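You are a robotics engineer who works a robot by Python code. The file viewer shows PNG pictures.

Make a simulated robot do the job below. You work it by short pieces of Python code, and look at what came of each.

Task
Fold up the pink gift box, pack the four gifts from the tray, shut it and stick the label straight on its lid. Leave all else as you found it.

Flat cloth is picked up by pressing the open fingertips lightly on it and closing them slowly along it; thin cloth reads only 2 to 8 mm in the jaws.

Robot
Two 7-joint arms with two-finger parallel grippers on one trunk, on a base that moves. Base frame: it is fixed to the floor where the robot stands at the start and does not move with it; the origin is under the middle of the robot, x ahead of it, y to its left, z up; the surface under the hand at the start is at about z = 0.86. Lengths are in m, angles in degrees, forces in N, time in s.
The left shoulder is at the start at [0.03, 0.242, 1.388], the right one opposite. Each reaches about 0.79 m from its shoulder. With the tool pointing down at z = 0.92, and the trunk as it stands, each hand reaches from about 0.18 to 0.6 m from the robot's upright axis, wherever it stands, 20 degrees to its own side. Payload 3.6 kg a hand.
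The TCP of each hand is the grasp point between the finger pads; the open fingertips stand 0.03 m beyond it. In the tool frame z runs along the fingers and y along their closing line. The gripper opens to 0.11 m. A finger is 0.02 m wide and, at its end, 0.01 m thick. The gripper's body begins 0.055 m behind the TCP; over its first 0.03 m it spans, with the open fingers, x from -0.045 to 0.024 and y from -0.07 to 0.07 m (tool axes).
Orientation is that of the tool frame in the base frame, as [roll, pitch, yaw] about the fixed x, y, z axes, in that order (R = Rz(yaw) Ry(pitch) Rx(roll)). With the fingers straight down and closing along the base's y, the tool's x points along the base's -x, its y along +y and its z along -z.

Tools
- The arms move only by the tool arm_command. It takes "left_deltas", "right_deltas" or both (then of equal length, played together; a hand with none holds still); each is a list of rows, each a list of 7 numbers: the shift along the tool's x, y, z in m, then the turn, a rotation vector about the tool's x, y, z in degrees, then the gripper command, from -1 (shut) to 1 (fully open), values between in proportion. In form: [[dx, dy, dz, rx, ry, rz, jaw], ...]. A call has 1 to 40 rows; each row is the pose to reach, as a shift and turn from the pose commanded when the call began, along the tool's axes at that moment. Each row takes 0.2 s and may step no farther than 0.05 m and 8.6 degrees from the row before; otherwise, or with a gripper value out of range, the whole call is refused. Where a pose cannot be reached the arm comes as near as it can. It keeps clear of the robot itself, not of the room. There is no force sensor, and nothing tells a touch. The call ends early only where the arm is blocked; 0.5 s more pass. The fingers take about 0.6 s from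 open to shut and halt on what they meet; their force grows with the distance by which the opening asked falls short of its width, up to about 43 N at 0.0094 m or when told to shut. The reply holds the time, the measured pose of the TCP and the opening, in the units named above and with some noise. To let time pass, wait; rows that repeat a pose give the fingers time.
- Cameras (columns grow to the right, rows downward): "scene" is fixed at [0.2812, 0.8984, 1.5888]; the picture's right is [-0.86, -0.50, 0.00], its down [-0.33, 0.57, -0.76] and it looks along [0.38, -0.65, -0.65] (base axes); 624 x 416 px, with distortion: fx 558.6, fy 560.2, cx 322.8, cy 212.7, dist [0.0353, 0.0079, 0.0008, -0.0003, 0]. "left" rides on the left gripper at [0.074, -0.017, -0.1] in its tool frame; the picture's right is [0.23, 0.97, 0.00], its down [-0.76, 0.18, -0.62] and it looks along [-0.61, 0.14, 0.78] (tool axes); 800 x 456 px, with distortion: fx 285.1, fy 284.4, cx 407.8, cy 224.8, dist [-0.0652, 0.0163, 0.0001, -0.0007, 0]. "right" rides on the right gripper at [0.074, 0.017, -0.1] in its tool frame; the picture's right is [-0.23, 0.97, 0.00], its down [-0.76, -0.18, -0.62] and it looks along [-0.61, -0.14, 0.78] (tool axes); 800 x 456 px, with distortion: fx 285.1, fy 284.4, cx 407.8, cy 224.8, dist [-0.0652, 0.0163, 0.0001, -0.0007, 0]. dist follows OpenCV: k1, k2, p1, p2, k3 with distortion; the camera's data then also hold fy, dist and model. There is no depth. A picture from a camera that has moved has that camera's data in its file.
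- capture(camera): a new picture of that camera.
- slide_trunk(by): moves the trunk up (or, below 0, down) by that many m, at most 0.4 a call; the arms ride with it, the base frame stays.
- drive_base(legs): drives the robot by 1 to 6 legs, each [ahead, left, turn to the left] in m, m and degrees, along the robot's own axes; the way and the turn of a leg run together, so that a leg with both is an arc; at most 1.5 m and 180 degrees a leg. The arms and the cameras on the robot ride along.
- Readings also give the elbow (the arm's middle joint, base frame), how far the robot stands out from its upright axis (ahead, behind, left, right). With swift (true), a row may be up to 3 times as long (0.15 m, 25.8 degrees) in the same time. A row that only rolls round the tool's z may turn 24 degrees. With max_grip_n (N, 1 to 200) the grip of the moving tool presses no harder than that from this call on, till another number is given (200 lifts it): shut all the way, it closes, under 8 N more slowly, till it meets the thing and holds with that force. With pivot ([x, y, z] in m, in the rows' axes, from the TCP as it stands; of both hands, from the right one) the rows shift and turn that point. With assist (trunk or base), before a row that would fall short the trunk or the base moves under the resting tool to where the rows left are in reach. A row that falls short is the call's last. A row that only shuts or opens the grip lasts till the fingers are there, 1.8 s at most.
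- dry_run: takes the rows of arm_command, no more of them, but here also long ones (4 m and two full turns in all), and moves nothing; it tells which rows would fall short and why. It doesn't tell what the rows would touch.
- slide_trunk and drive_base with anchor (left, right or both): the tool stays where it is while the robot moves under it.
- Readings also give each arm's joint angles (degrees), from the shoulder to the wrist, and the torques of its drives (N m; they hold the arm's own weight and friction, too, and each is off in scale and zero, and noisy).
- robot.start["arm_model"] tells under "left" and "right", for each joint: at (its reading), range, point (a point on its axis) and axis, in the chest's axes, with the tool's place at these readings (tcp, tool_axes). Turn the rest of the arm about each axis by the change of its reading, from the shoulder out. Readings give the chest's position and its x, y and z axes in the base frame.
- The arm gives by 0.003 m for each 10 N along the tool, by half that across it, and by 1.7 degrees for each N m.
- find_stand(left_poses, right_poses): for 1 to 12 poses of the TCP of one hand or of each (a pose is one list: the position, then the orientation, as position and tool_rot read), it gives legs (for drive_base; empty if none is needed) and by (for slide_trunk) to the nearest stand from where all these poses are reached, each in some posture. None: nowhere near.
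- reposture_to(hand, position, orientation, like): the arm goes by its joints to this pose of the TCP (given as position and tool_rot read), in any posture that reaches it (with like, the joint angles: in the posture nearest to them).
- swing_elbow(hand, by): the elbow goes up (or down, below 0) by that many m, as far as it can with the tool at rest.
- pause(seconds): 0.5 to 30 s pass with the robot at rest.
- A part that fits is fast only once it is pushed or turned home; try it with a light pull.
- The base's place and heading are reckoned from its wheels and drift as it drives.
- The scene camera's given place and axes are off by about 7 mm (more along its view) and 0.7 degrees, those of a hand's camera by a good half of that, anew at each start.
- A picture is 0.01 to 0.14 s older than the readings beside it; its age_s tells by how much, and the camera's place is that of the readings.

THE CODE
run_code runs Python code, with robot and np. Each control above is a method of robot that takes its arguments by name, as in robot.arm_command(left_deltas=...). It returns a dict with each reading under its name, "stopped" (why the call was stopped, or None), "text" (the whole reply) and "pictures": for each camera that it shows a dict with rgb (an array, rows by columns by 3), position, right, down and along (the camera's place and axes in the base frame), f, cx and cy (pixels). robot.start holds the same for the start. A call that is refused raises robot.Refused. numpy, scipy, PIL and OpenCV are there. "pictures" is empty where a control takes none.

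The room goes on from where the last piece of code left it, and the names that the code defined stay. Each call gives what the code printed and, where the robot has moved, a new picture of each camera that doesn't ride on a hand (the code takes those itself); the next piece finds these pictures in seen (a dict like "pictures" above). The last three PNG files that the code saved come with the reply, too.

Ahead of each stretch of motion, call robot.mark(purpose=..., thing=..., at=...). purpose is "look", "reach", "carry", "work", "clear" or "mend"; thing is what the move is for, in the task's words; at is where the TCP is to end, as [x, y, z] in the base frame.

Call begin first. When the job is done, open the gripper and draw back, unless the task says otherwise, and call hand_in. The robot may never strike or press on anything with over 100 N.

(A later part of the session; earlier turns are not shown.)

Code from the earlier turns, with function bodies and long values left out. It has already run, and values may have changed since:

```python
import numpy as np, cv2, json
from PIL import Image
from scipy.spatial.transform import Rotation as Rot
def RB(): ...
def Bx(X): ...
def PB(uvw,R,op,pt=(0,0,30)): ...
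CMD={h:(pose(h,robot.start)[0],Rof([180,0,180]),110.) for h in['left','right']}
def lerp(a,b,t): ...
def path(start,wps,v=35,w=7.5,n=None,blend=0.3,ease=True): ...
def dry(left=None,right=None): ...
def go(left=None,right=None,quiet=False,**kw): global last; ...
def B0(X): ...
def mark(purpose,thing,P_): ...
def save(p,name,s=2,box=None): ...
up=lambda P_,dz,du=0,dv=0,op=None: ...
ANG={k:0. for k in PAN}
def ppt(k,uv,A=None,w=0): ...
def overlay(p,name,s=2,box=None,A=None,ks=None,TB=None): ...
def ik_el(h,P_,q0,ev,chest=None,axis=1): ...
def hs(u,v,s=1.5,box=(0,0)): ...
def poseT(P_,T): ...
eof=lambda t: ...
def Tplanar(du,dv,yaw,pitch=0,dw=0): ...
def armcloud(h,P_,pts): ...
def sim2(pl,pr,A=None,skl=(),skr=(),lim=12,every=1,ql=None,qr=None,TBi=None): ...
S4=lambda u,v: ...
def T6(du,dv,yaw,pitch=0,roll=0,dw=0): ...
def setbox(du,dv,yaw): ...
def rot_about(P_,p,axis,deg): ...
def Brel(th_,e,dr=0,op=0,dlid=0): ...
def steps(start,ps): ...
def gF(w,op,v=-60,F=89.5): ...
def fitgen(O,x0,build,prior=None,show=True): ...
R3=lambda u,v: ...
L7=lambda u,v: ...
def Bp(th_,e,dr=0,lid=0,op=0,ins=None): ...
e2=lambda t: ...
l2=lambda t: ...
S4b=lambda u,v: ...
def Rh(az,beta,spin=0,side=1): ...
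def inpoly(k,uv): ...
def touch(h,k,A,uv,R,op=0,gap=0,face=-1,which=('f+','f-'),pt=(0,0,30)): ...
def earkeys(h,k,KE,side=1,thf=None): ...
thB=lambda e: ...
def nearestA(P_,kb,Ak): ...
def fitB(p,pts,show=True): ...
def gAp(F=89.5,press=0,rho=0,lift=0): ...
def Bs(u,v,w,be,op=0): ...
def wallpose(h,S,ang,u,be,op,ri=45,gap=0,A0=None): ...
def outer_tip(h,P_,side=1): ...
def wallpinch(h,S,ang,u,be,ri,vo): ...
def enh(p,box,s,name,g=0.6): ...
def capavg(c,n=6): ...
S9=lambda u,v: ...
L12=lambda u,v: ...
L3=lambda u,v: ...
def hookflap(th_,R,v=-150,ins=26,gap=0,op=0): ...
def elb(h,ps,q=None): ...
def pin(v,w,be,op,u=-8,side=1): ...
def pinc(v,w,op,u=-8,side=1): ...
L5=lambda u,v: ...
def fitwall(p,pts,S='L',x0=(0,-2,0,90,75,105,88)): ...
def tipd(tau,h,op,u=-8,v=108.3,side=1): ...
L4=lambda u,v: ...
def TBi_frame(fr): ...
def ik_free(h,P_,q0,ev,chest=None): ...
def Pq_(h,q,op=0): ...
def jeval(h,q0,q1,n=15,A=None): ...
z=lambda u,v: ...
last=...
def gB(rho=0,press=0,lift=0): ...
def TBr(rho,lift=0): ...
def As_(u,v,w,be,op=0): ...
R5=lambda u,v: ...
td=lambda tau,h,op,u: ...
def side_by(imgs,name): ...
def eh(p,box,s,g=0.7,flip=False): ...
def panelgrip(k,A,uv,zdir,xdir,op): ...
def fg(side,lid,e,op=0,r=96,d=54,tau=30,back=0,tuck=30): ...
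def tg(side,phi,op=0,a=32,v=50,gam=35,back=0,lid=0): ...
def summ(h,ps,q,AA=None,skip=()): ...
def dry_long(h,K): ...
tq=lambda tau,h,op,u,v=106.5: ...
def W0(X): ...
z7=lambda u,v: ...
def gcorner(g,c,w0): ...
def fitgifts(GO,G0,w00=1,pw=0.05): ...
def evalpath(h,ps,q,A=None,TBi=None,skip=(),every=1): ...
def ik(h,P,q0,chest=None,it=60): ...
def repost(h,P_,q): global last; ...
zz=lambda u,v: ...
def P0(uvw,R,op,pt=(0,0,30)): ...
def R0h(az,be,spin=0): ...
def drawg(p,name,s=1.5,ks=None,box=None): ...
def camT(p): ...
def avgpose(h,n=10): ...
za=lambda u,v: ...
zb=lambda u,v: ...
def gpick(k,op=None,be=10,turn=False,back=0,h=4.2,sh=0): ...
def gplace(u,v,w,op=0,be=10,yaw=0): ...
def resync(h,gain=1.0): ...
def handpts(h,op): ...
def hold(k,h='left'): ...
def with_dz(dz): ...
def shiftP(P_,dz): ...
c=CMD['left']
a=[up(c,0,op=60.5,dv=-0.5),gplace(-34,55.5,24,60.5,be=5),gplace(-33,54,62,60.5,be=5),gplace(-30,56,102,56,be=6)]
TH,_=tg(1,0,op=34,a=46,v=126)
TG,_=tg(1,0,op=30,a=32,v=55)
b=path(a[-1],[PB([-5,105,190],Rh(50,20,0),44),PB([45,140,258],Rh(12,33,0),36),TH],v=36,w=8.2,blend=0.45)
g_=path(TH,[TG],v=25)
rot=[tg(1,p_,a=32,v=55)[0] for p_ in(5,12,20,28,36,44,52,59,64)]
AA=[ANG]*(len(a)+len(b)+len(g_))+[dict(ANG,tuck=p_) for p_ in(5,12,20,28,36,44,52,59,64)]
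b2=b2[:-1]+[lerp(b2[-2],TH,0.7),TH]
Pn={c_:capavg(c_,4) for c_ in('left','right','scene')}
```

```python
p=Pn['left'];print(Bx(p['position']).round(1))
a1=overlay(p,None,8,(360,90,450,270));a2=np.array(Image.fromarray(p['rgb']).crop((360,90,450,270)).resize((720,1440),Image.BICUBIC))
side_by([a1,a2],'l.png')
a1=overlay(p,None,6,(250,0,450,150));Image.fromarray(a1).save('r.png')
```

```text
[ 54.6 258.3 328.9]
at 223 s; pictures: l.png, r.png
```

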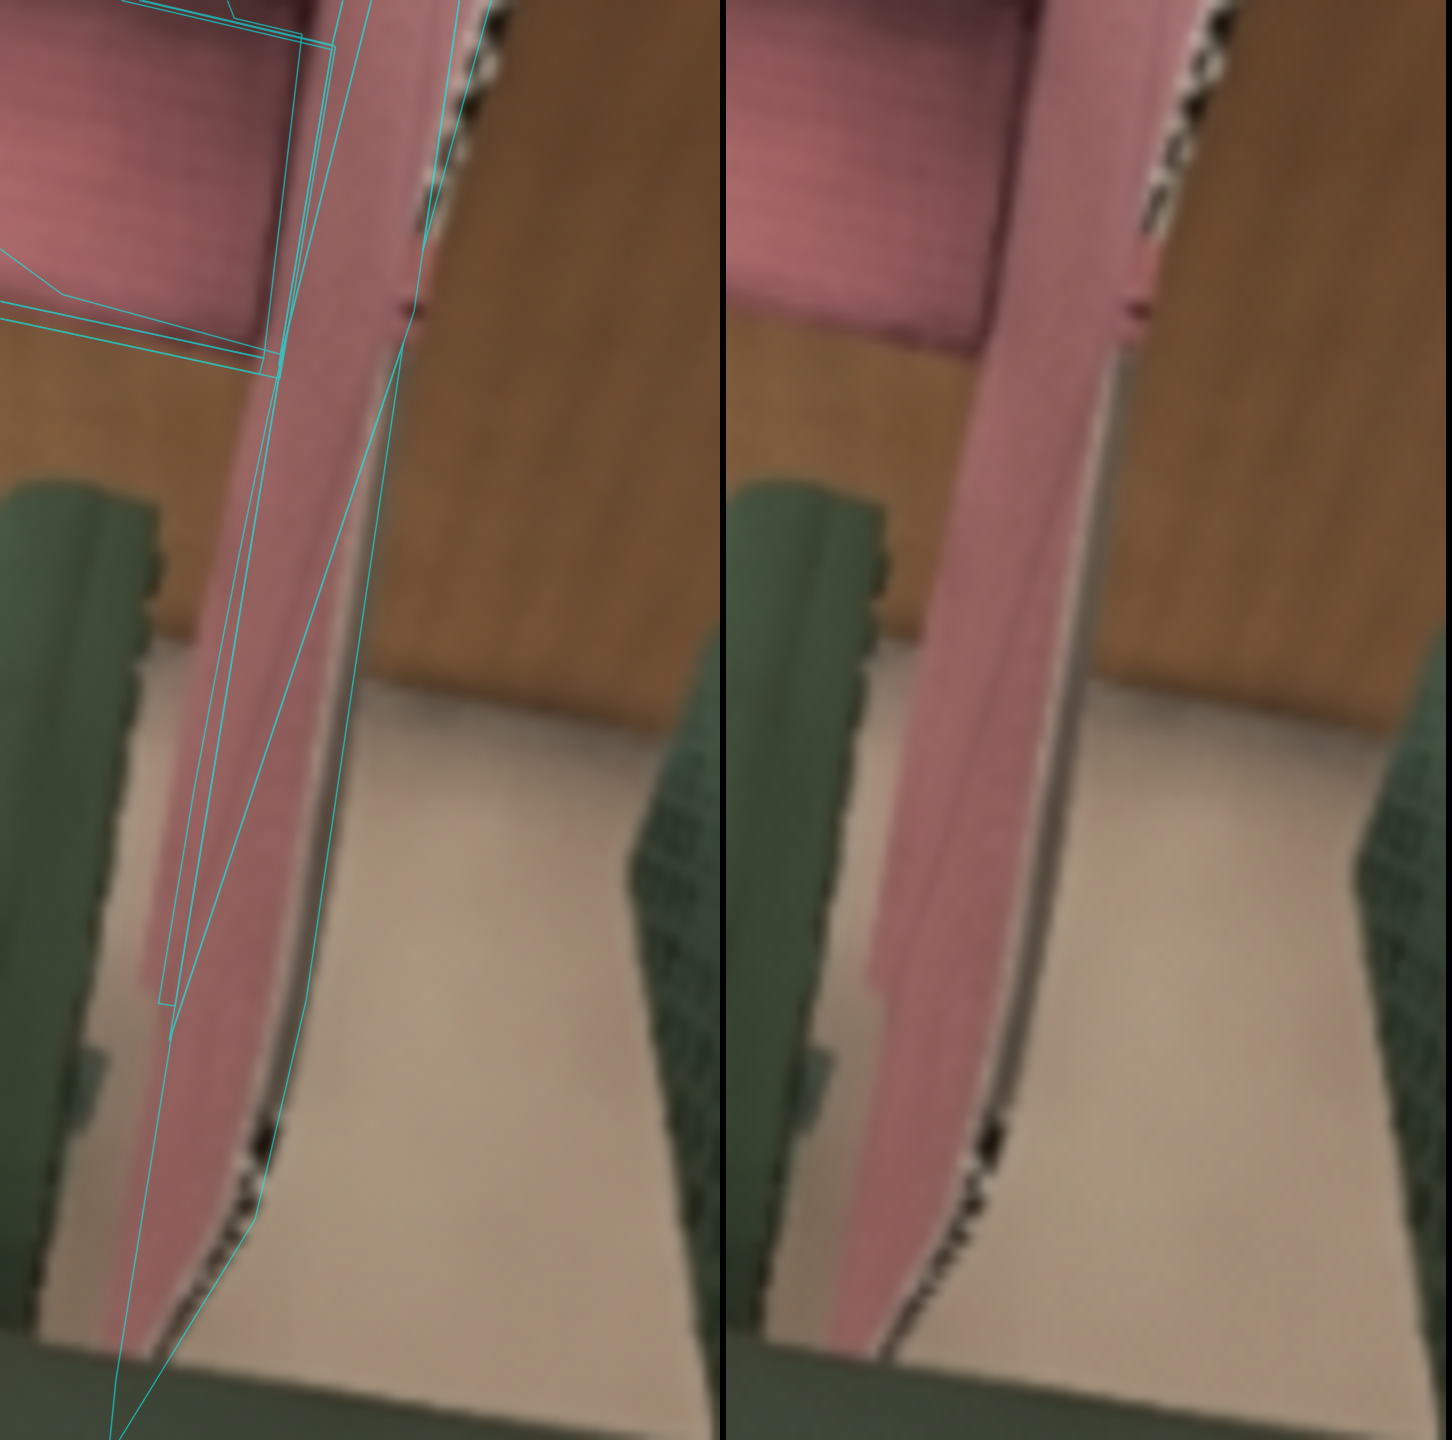

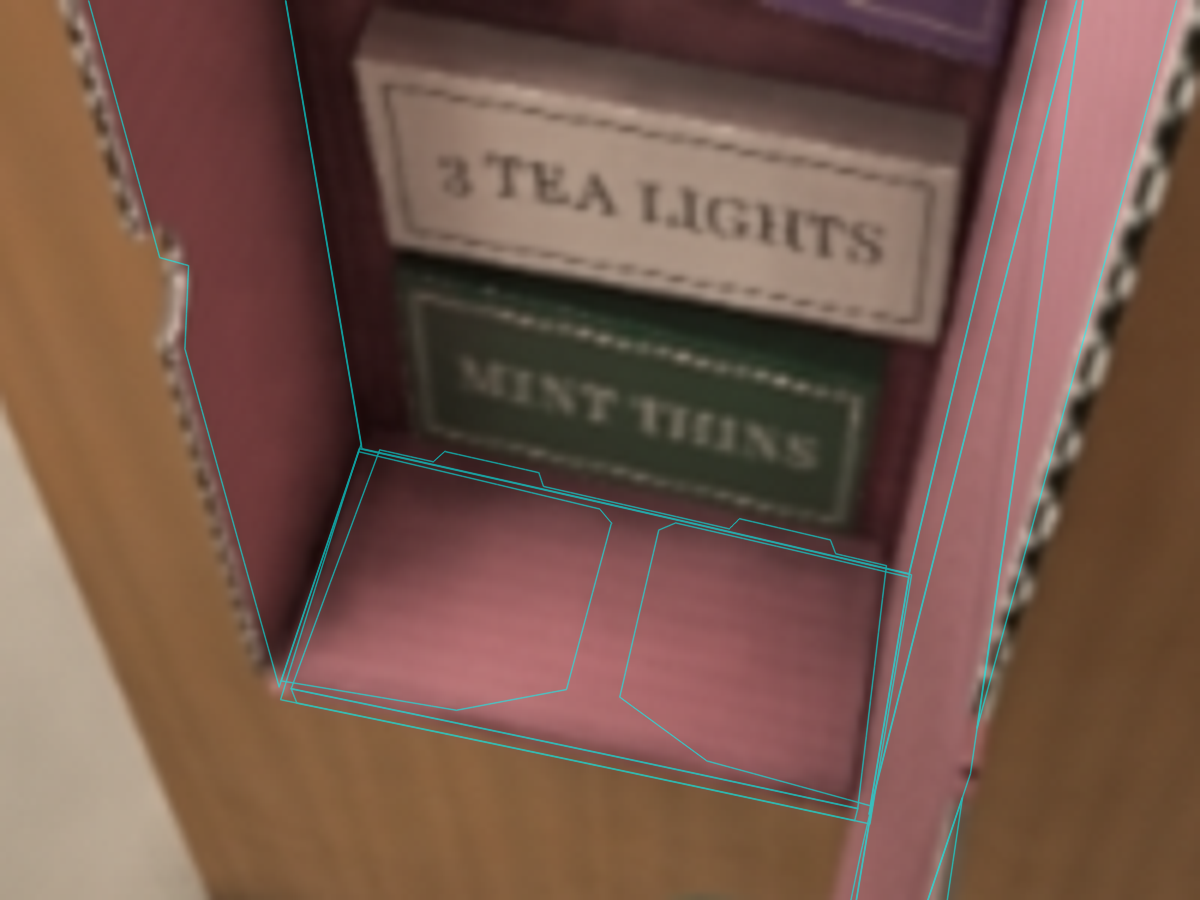

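```python
def tgp(phi,op=0,press=2.5,**kw): return up(tg(1,phi,op=op,a=32,v=55,**kw)[0],-press,du=-1.2)
TG=tgp(0,24,0)
g_=path(CMD['left'],[TG],v=27)
mark('reach','tuck flap of the pink gift box',TG)
go(g_+[tgp(0,0,0)])
rot=[tgp(0.5,0,2)]+[tgp(p_,0,3) for p_ in(5,11,18,26,34,42,50,57,62,64,64)]
mark('work','tuck flap of the pink gift box: bend it at its crease',rot[-1])
go(rot)
Po={c_:capavg(c_,2) for c_ in('left','right','scene')}
A=dict(ANG,tuck=64)
overlay(Po['left'],'l.png',1.5,A=A);overlay(Po['right'],'r.png',1.5,A=A);overlay(Po['scene'],'s.png',4,(400,10,624,280),A=A)
```

```text
left: tip [ 71.6  54.3 246.3] err(mm,box) [-0.4 -0.9 -0.6] rot err [ 0.4  -0.   -0.11] open 2.2/0.0 elbow0 [-161.  490.  356.]
   q [53.7, 20.7, -51.3, 88.8, 104.0, -97.4, -9.3] tq [13.77, 2.07, 6.52, 2.77, 0.37, 0.55, -0.15]
left: tip [ 41.8  53.6 227.1] err(mm,box) [-0.7 -1.4  0.2] rot err [ 0.41  0.34 -0.06] open 1.9/0.0 elbow0 [-317.  526.  254.]
   q [16.9, 28.0, -50.0, 119.7, 14.9, -49.0, -31.8] tq [6.9, 3.56, 4.64, 4.49, -0.39, 0.44, -0.28]
at 228 s; pictures: scene, l.png, r.png, s.png
```

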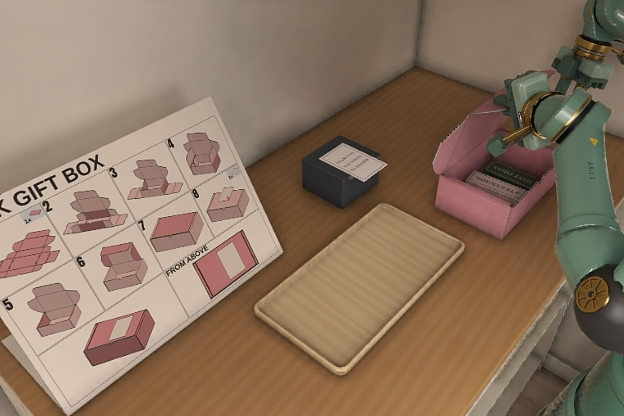

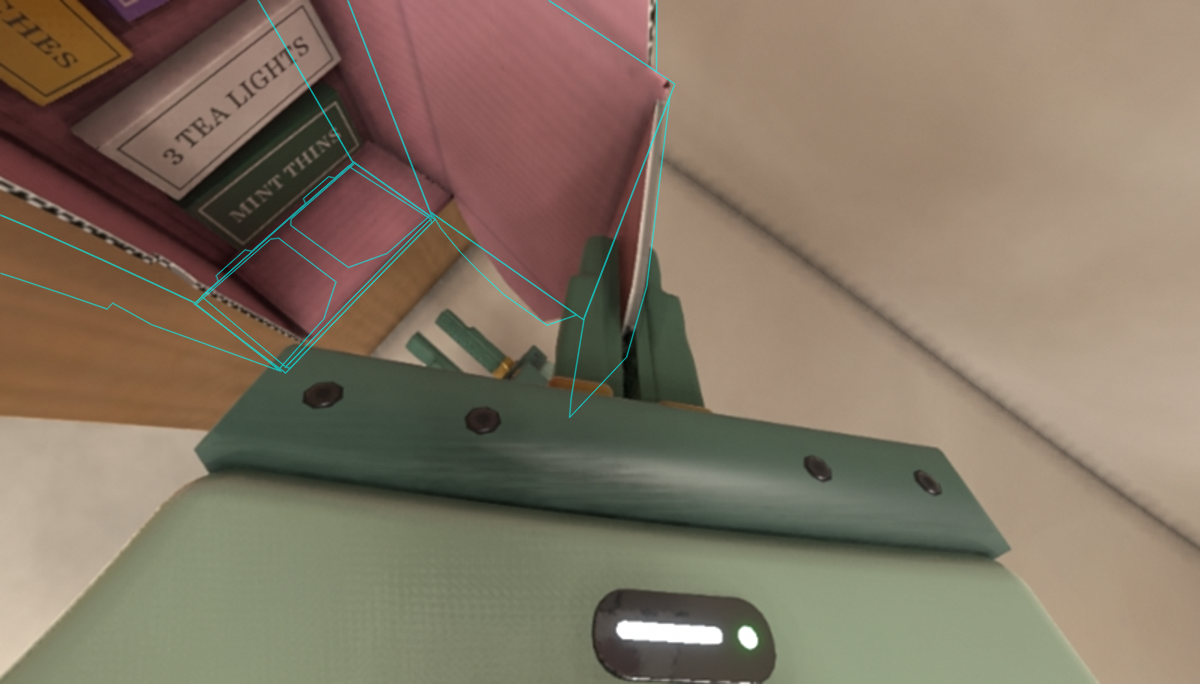

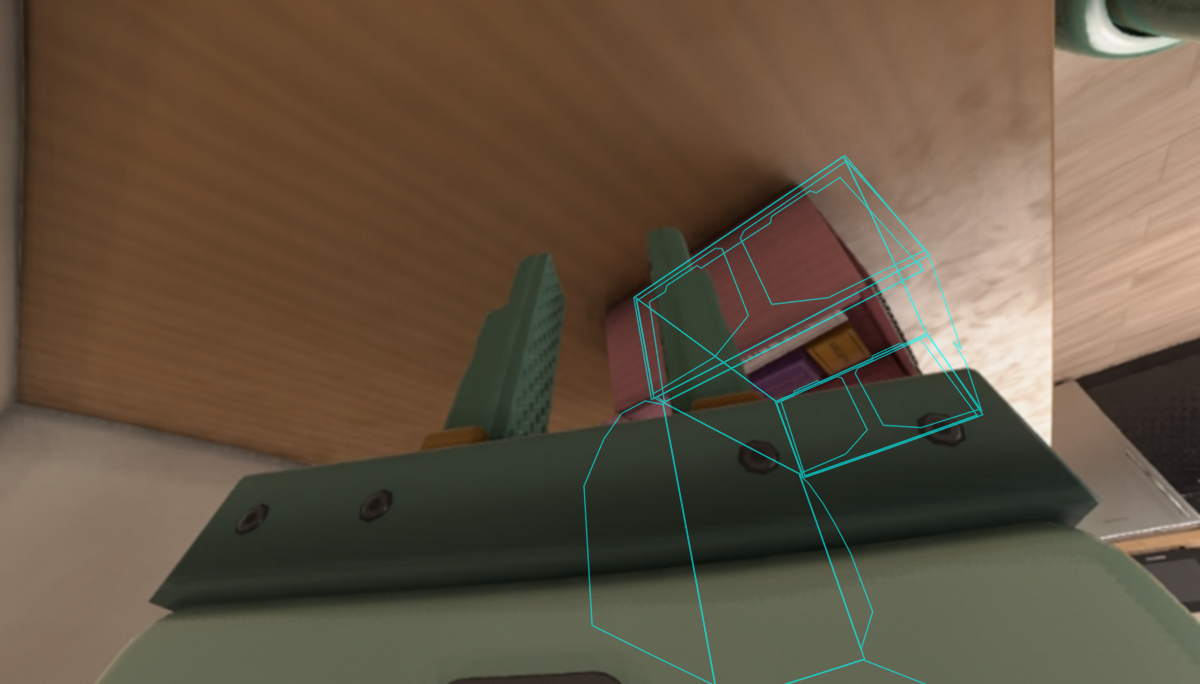

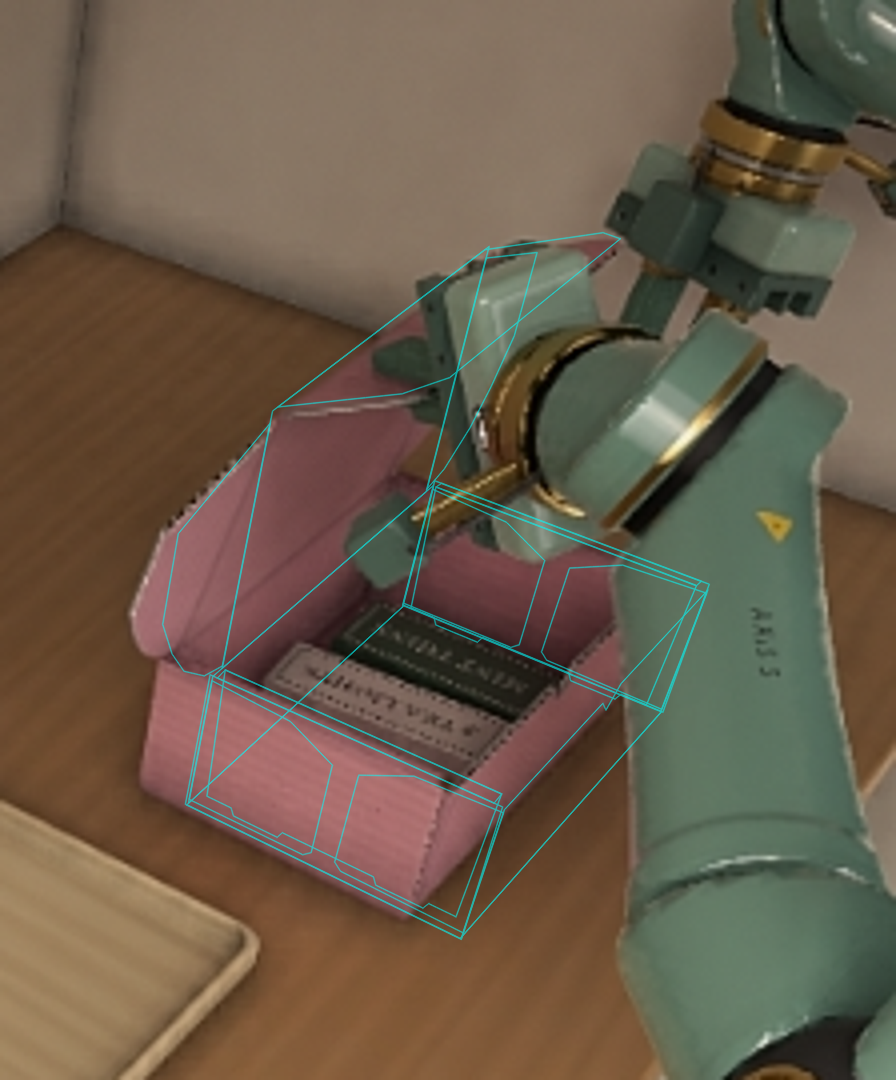

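```python
S4c=lambda u,v:hs(u,v,4,(400,10))
O=[(Po['scene'],'oL',(72.7,112.5,-2),S4c(141,781)),(Po['scene'],'oL',(-72.7,112.5,-2),S4c(408,916)),(Po['scene'],'dL',(258.3,171),S4c(162,535)),(Po['scene'],'tuck',(287,98),S4c(273,415)),
(Po['right'],'oR',(-72.7,-112.5,-2),hs(806,190)),(Po['right'],'oR',(72.7,-112.5,-2),hs(605,313)),
(Po['left'],'tuck',(287,98),hs(660,102)),(Po['left'],'dR',(258.3,-171),hs(546,320)),(Po['left'],'tuck',(345,97),hs(627,333)),(Po['left'],'oR',(72.7,-191.6),hs(452,197))]
x=fitgen(O[:8]+O[9:],[26,0,0,11],lambda x:(dict(ANG,lid=x[3],tuck=64-x[3]),T6(*x[:3])))
A=dict(ANG,lid=x[3],tuck=64-x[3]);T=T6(*x[:3])
overlay(Po['left'],'l.png',1.5,A=A,TB=T);overlay(Po['scene'],'s.png',4,(400,10,624,280),A=A,TB=T)
print(T(ppt('tuck',(287,55),A)))
```

```text
[24.5  0.3 -0.6 11.5] res [-0.6  0.6 -0.5  0.3  1.5 -0.4  1.8 -0.4 -2.2 -5.8  0.4 -0.2 -1.6 -4.5
 -0.4  1.7  2.3  1.2]
[[ 69.68238845  54.8414724  212.24820503]]
at 228 s; pictures: l.png, s.png
```

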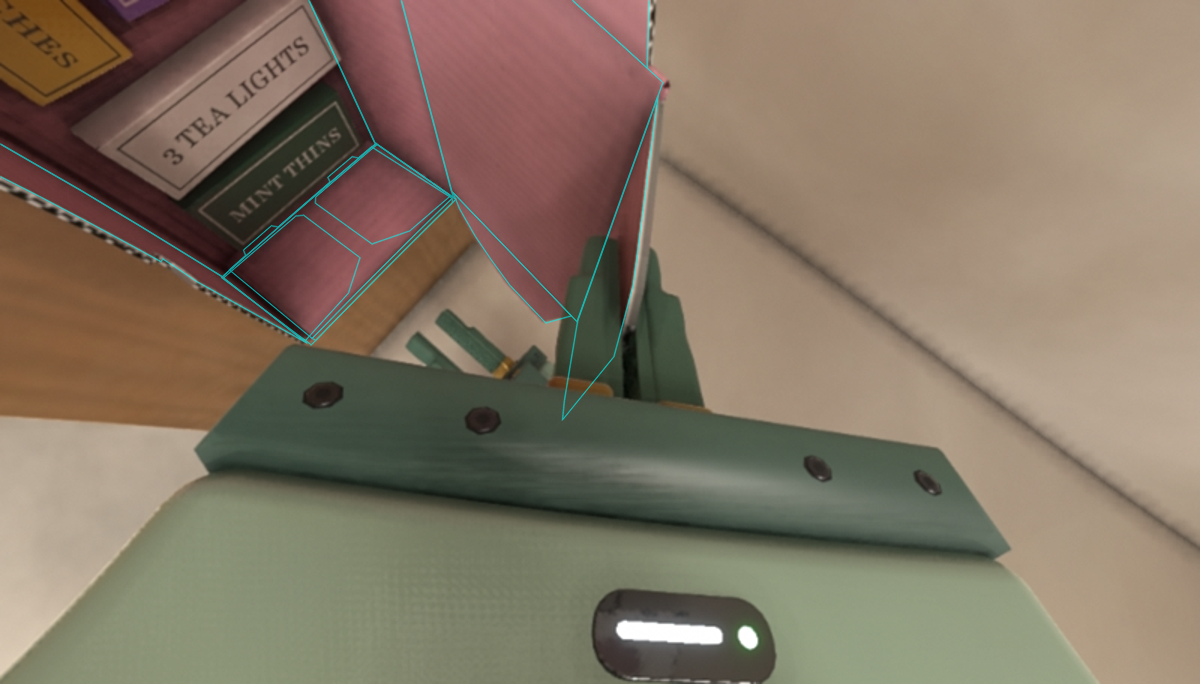

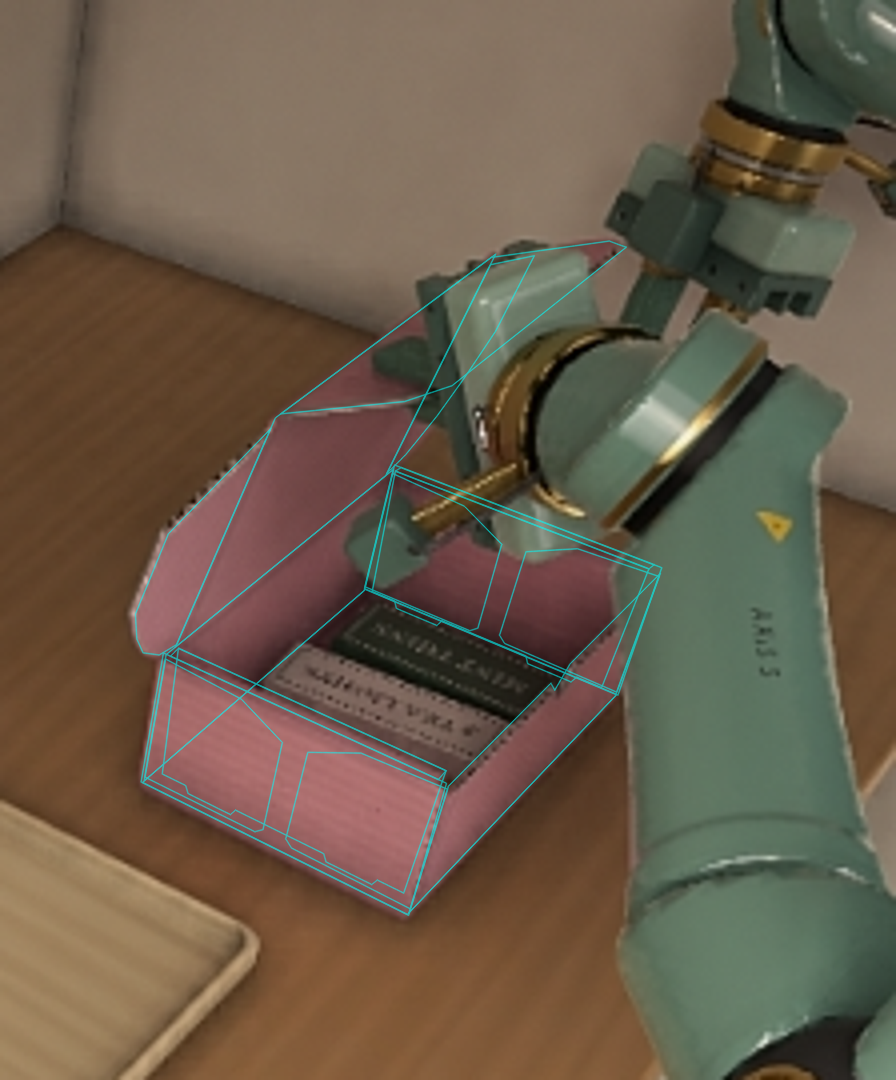

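```python
c=CMD['left']
cr_=T(ppt('tuck',(287,55),A))[0]+[0.5,0,0]
more=[rot_about(c,cr_,[0,1,0],-d_) for d_ in(5,10,13,13)]
print([Bx(p_[0]+p_[1]@[0,0,.03]).round(0).tolist() for p_ in more])
setbox(24.5,0.3,-0.4)
ref=tg(1,53,a=32,v=55,lid=11)[0];dlt=c[0]-ref[0];print('offset',(dlt@RB()*1000).round(1),np.degrees(Rot.from_matrix(c[1]@ref[1].T).as_rotvec()@RB()).round(1))
def tgb(phi,lid,op=0,**kw):
    P_=tg(1,phi,op=op,lid=lid,**dict(dict(a=32,v=55),**kw))[0];return (P_[0]+dlt,P_[1],P_[2])
back=[tgb(p_,l_) for p_,l_ in((63,10),(57,8.5),(51,7),(45,5.5),(39.5,4),(35.5,2.5))]+[tgb(34,2,24)]
print(steps(c,more+back).max(0),dry(more+back))
sim2(more+back,None,dict(ANG,lid=6,tuck=55),[('f+','tuck'),('f-','tuck'),('body','tuck')],[],16,every=3)
```

```text
[[41.0, 55.0, 225.0], [40.0, 55.0, 222.0], [40.0, 55.0, 221.0], [40.0, 55.0, 221.0]]
BOX in B0 [-10.8 114.3   0. ] -0.4
offset [ 0.  -0.3 -0.5] [-0.  -0.   0.4]
[10.20958124  7.5       ] every row is in reach
 2 |L [ 15  55 221] e0 dq6 m29j4 el516 {} |R [  -8 -213   92] e0 dq0 m34j6 el-159 {} hh217
 5 |L [ 23  55 227] e0 dq14 m26j4 el530 {} |R [  -8 -213   92] e0 dq0 m34j6 el-159 {} hh220
 8 |L [ 41  55 238] e0 dq11 m29j4 el528 {} |R [  -8 -213   92] e0 dq0 m34j6 el-159 {} hh228
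10 |L [ 49  55 241] e0 dq3 m33j4 el523 {} |R [  -8 -213   92] e0 dq0 m34j6 el-159 {} hh227
at 228 s; pictures: scene
```

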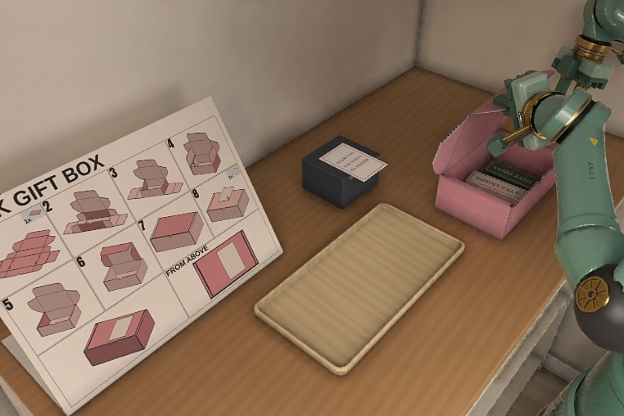

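```python
mark('work','tuck flap of the pink gift box: bend it at its crease',more[-1])
go(more+back)
Pp={c_:capavg(c_,2) for c_ in('left','right','scene')}
A=dict(ANG,lid=2,tuck=33)
overlay(Pp['left'],'l.png',1.5,A=A);overlay(Pp['right'],'r.png',1.5,A=A);overlay(Pp['scene'],'s.png',4,(400,10,624,280),A=A)
```

```text
left: tip [ 49.   52.8 240.4] err(mm,box) [-0.3 -1.9 -0.5] rot err [ 0.29  0.05 -0.22] open 23.9/24.0 elbow0 [-224.  522.  305.]
   q [38.3, 26.9, -51.0, 111.4, 60.5, -73.9, -21.4] tq [10.79, 2.31, 6.39, 3.75, -0.23, 0.54, -0.16]
at 230 s; pictures: scene, l.png, r.png, s.png
```

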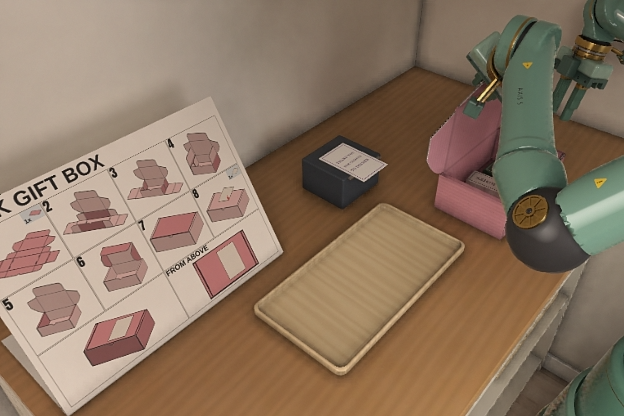

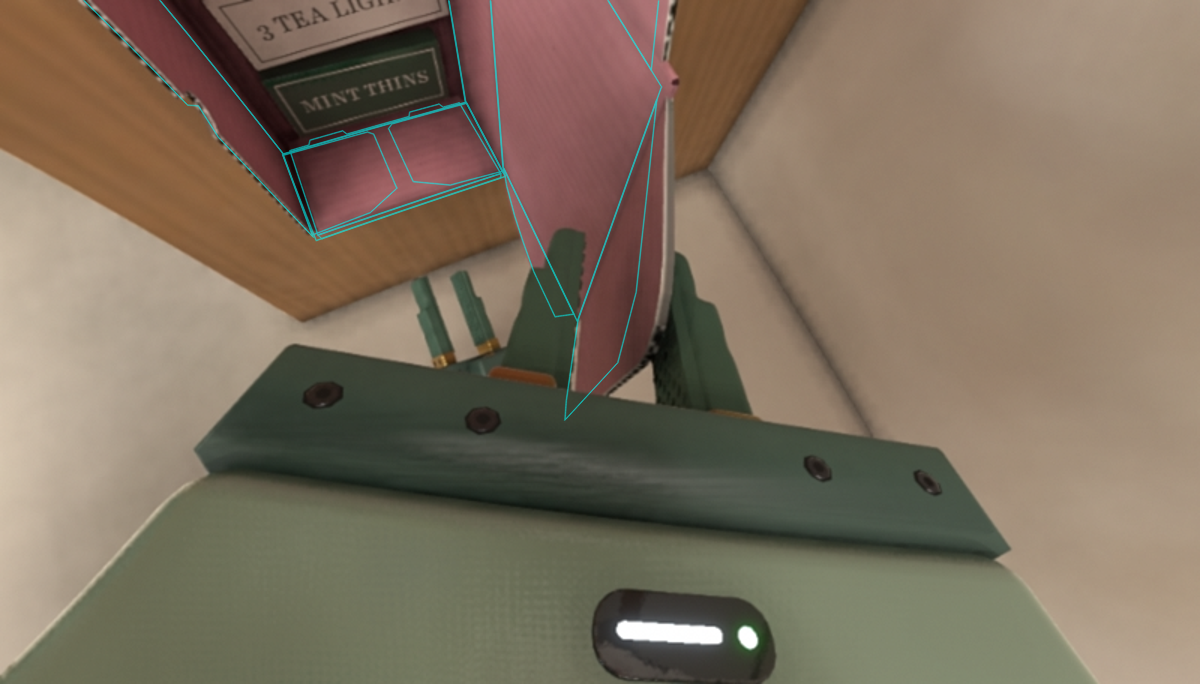

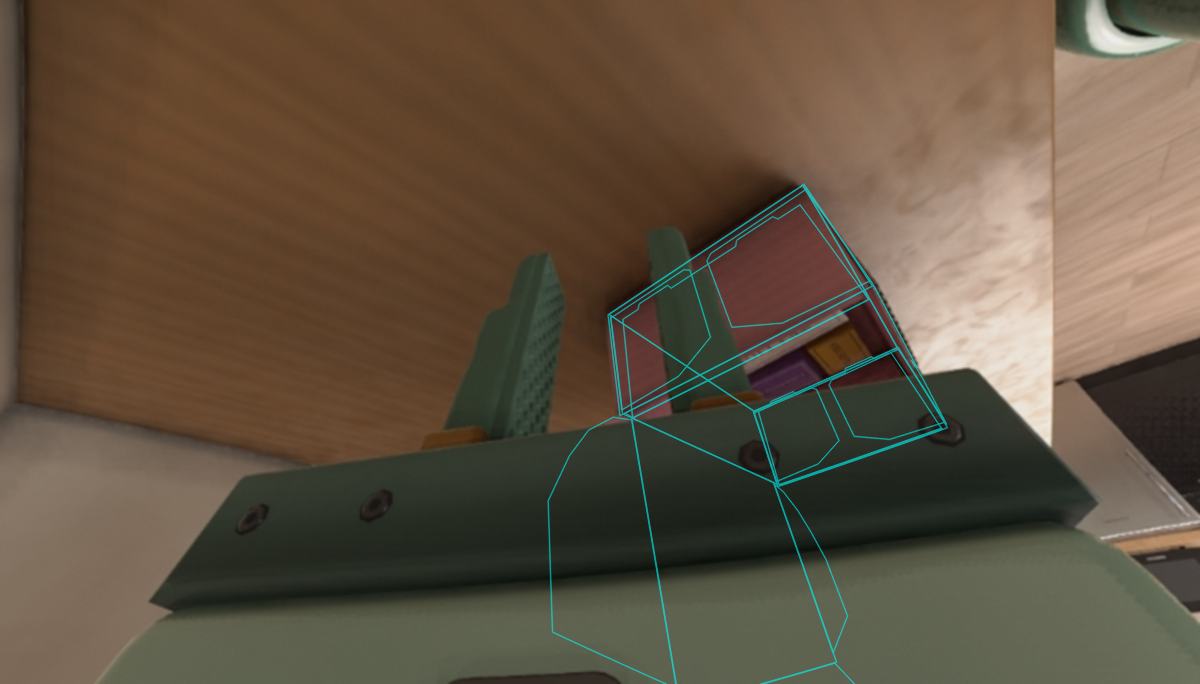

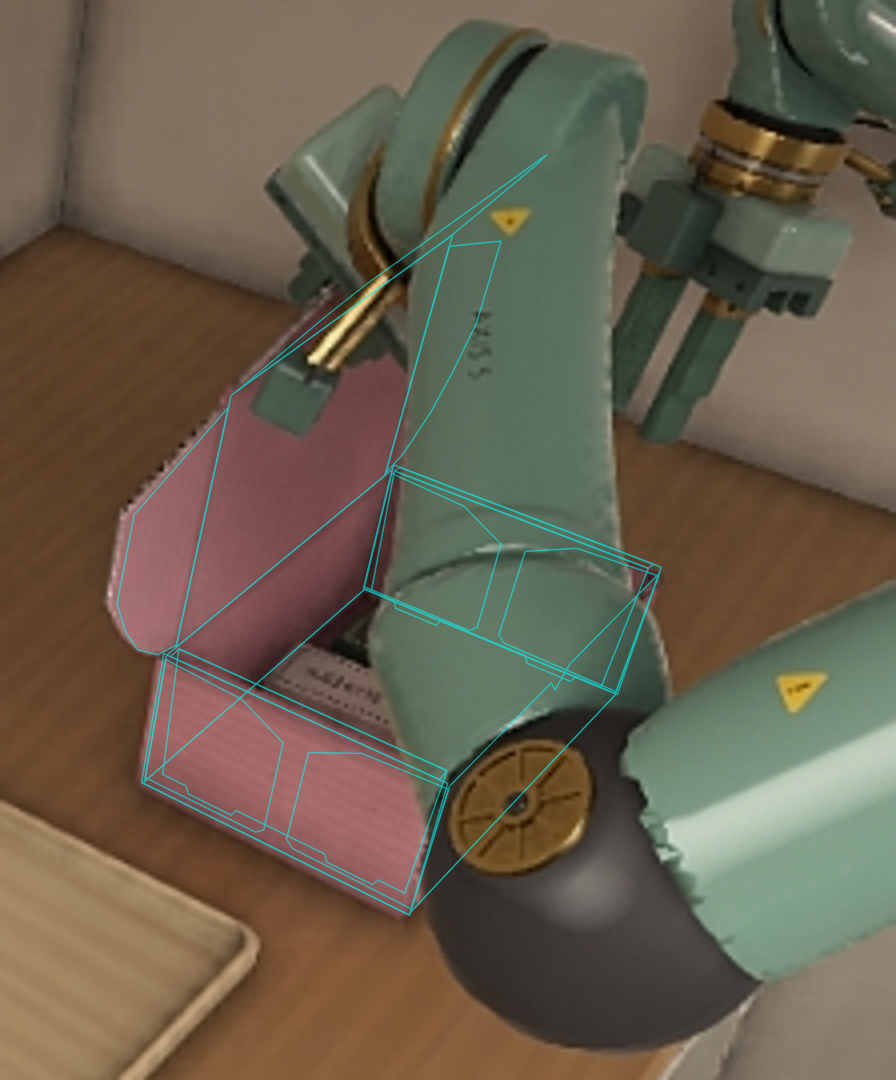

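```python
ANG.update(lid=0.5,tuck=26,dL=-3,dR=1.5)
def fg(side,lid,e,op=0,r=91,d=51,tau=27,back=0,tuck=None):
    A=dict(ANG,lid=lid,dL=e,dR=e);A['tuck']=ANG['tuck'] if tuck is None else tuck
    c,s=np.cos(np.radians(tau)),np.sin(np.radians(tau))
    return panelgrip('dL' if side>0 else 'dR',A,(149.5+r+back*c,side*(102.5+d+back*s)),(-c,-side*s),(-s,side*c),op),A
FL0,_=fg(1,0.5,-2,op=30,back=44);FR0,_=fg(-1,0.5,1.5,op=30,r=96,d=90)
c=CMD['left']
pl=path(c,[tgb(29,1,32,a=36,v=90),tgb(24,0.5,32,a=36,v=128),tgb(8,0.5,30,a=22,v=168),FL0],v=28,w=7,blend=0.4)
pr=path(CMD['right'],[PB([45,-212,135],Rh(10,22,4,-1),30),FR0],v=22,w=6,blend=0.45)
sim2(pl,pr,ANG,[],[],22);print(dry(pl,pr))
```

```text
0 |L [ 51  68 243] e0 dq5 m33j4 el533 {'f+:tuck': 2, 'f-:tuck': 18} |R [   1 -213   99] e0 dq2 m33j6 el-161 {} hh240
 1 |L [ 53  93 246] e0 dq9 m34j4 el550 {'f+:tuck': 11, 'f-:tuck': 17} |R [  16 -213  111] e0 dq4 m32j6 el-165 {} hh267
 2 |L [ 56 119 247] e0 dq8 m36j4 el565 {'f+:tuck': 20, 'f-:tuck': 20} |R [  31 -212  124] e0 dq4 m31j6 el-167 {} hh296
 3 |L [ 61 140 244] e0 dq10 m41j4 el572 {} |R [  45 -209  137] e0 dq4 m30j6 el-169 {} hh321
 4 |L [ 65 156 239] e0 dq9 m47j4 el572 {} |R [  56 -203  152] e0 dq4 m28j6 el-169 {} hh339
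 5 |L [ 70 168 230] e0 dq7 m54j4 el566 {} |R [  66 -196  167] e0 dq4 m26j6 el-168 {'f-:dR': 19} hh350
 6 |L [ 73 172 214] e0 dq6 m55j5 el551 {} |R [  70 -193  173] e0 dq2 m25j6 el-168 {'f+:dR': 19, 'f-:dR': 19} hh349
 7 |L [ 75 173 208] e0 dq3 m54j5 el544 {} |R [  70 -193  173] e0 dq0 m25j6 el-168 {'f+:dR': 19, 'f-:dR': 19} hh350
every row is in reach
at 230 s; pictures: scene
```

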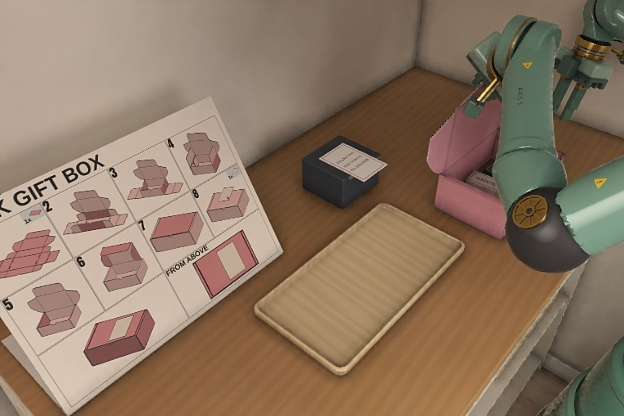

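```python
p0=tgb(28,1,32,a=33,v=58)
pl=[p0]+path(p0,[tgb(26,1,32,a=36,v=92),tgb(22,0.5,32,a=36,v=128),tgb(8,0.5,30,a=22,v=168),FL0],v=28,w=7,blend=0.4)
print(steps(c,pl).max(0))
mark('reach','dust flaps of the pink gift box',FL0)
go(pl,pr)
print([l for l in last['text'].split('\n') if 'stand' in l])
Pq={c_:capavg(c_,4) for c_ in('left','right','scene')}
overlay(Pq['left'],'l.png',1.8);overlay(Pq['right'],'r.png',1.8);overlay(Pq['scene'],'s.png',4,(400,10,624,280))
```

```text
[24.00098973  7.        ]
left: tip [ 74.6 173.2 207.9] err(mm,box) [ 0.  -0.3  0.2] rot err [ 0.18 -0.04 -0.14] open 30.2/30.0 elbow0 [-175.  543.  378.]
   q [56.1, 31.1, -54.4, 81.1, 110.0, -99.3, -24.3] tq [14.57, 4.57, 6.52, 2.62, 0.26, 0.38, -0.13]
right: tip [  69.  -192.3  172.3] err(mm,box) [-0.9  0.4 -1.1] rot err [-0.31  0.06  0.16] open 30.4/30.0 elbow0 [-227. -169.  288.]
   q [34.0, 16.5, -2.8, 79.9, 98.1, -138.8, -25.3] tq [12.2, 2.5, 2.28, 5.24, 0.37, 0.25, -0.07]
['stands out: [0.565, 0.282, 0.462, 0.396]']
at 233 s; pictures: scene, l.png, r.png, s.png
```

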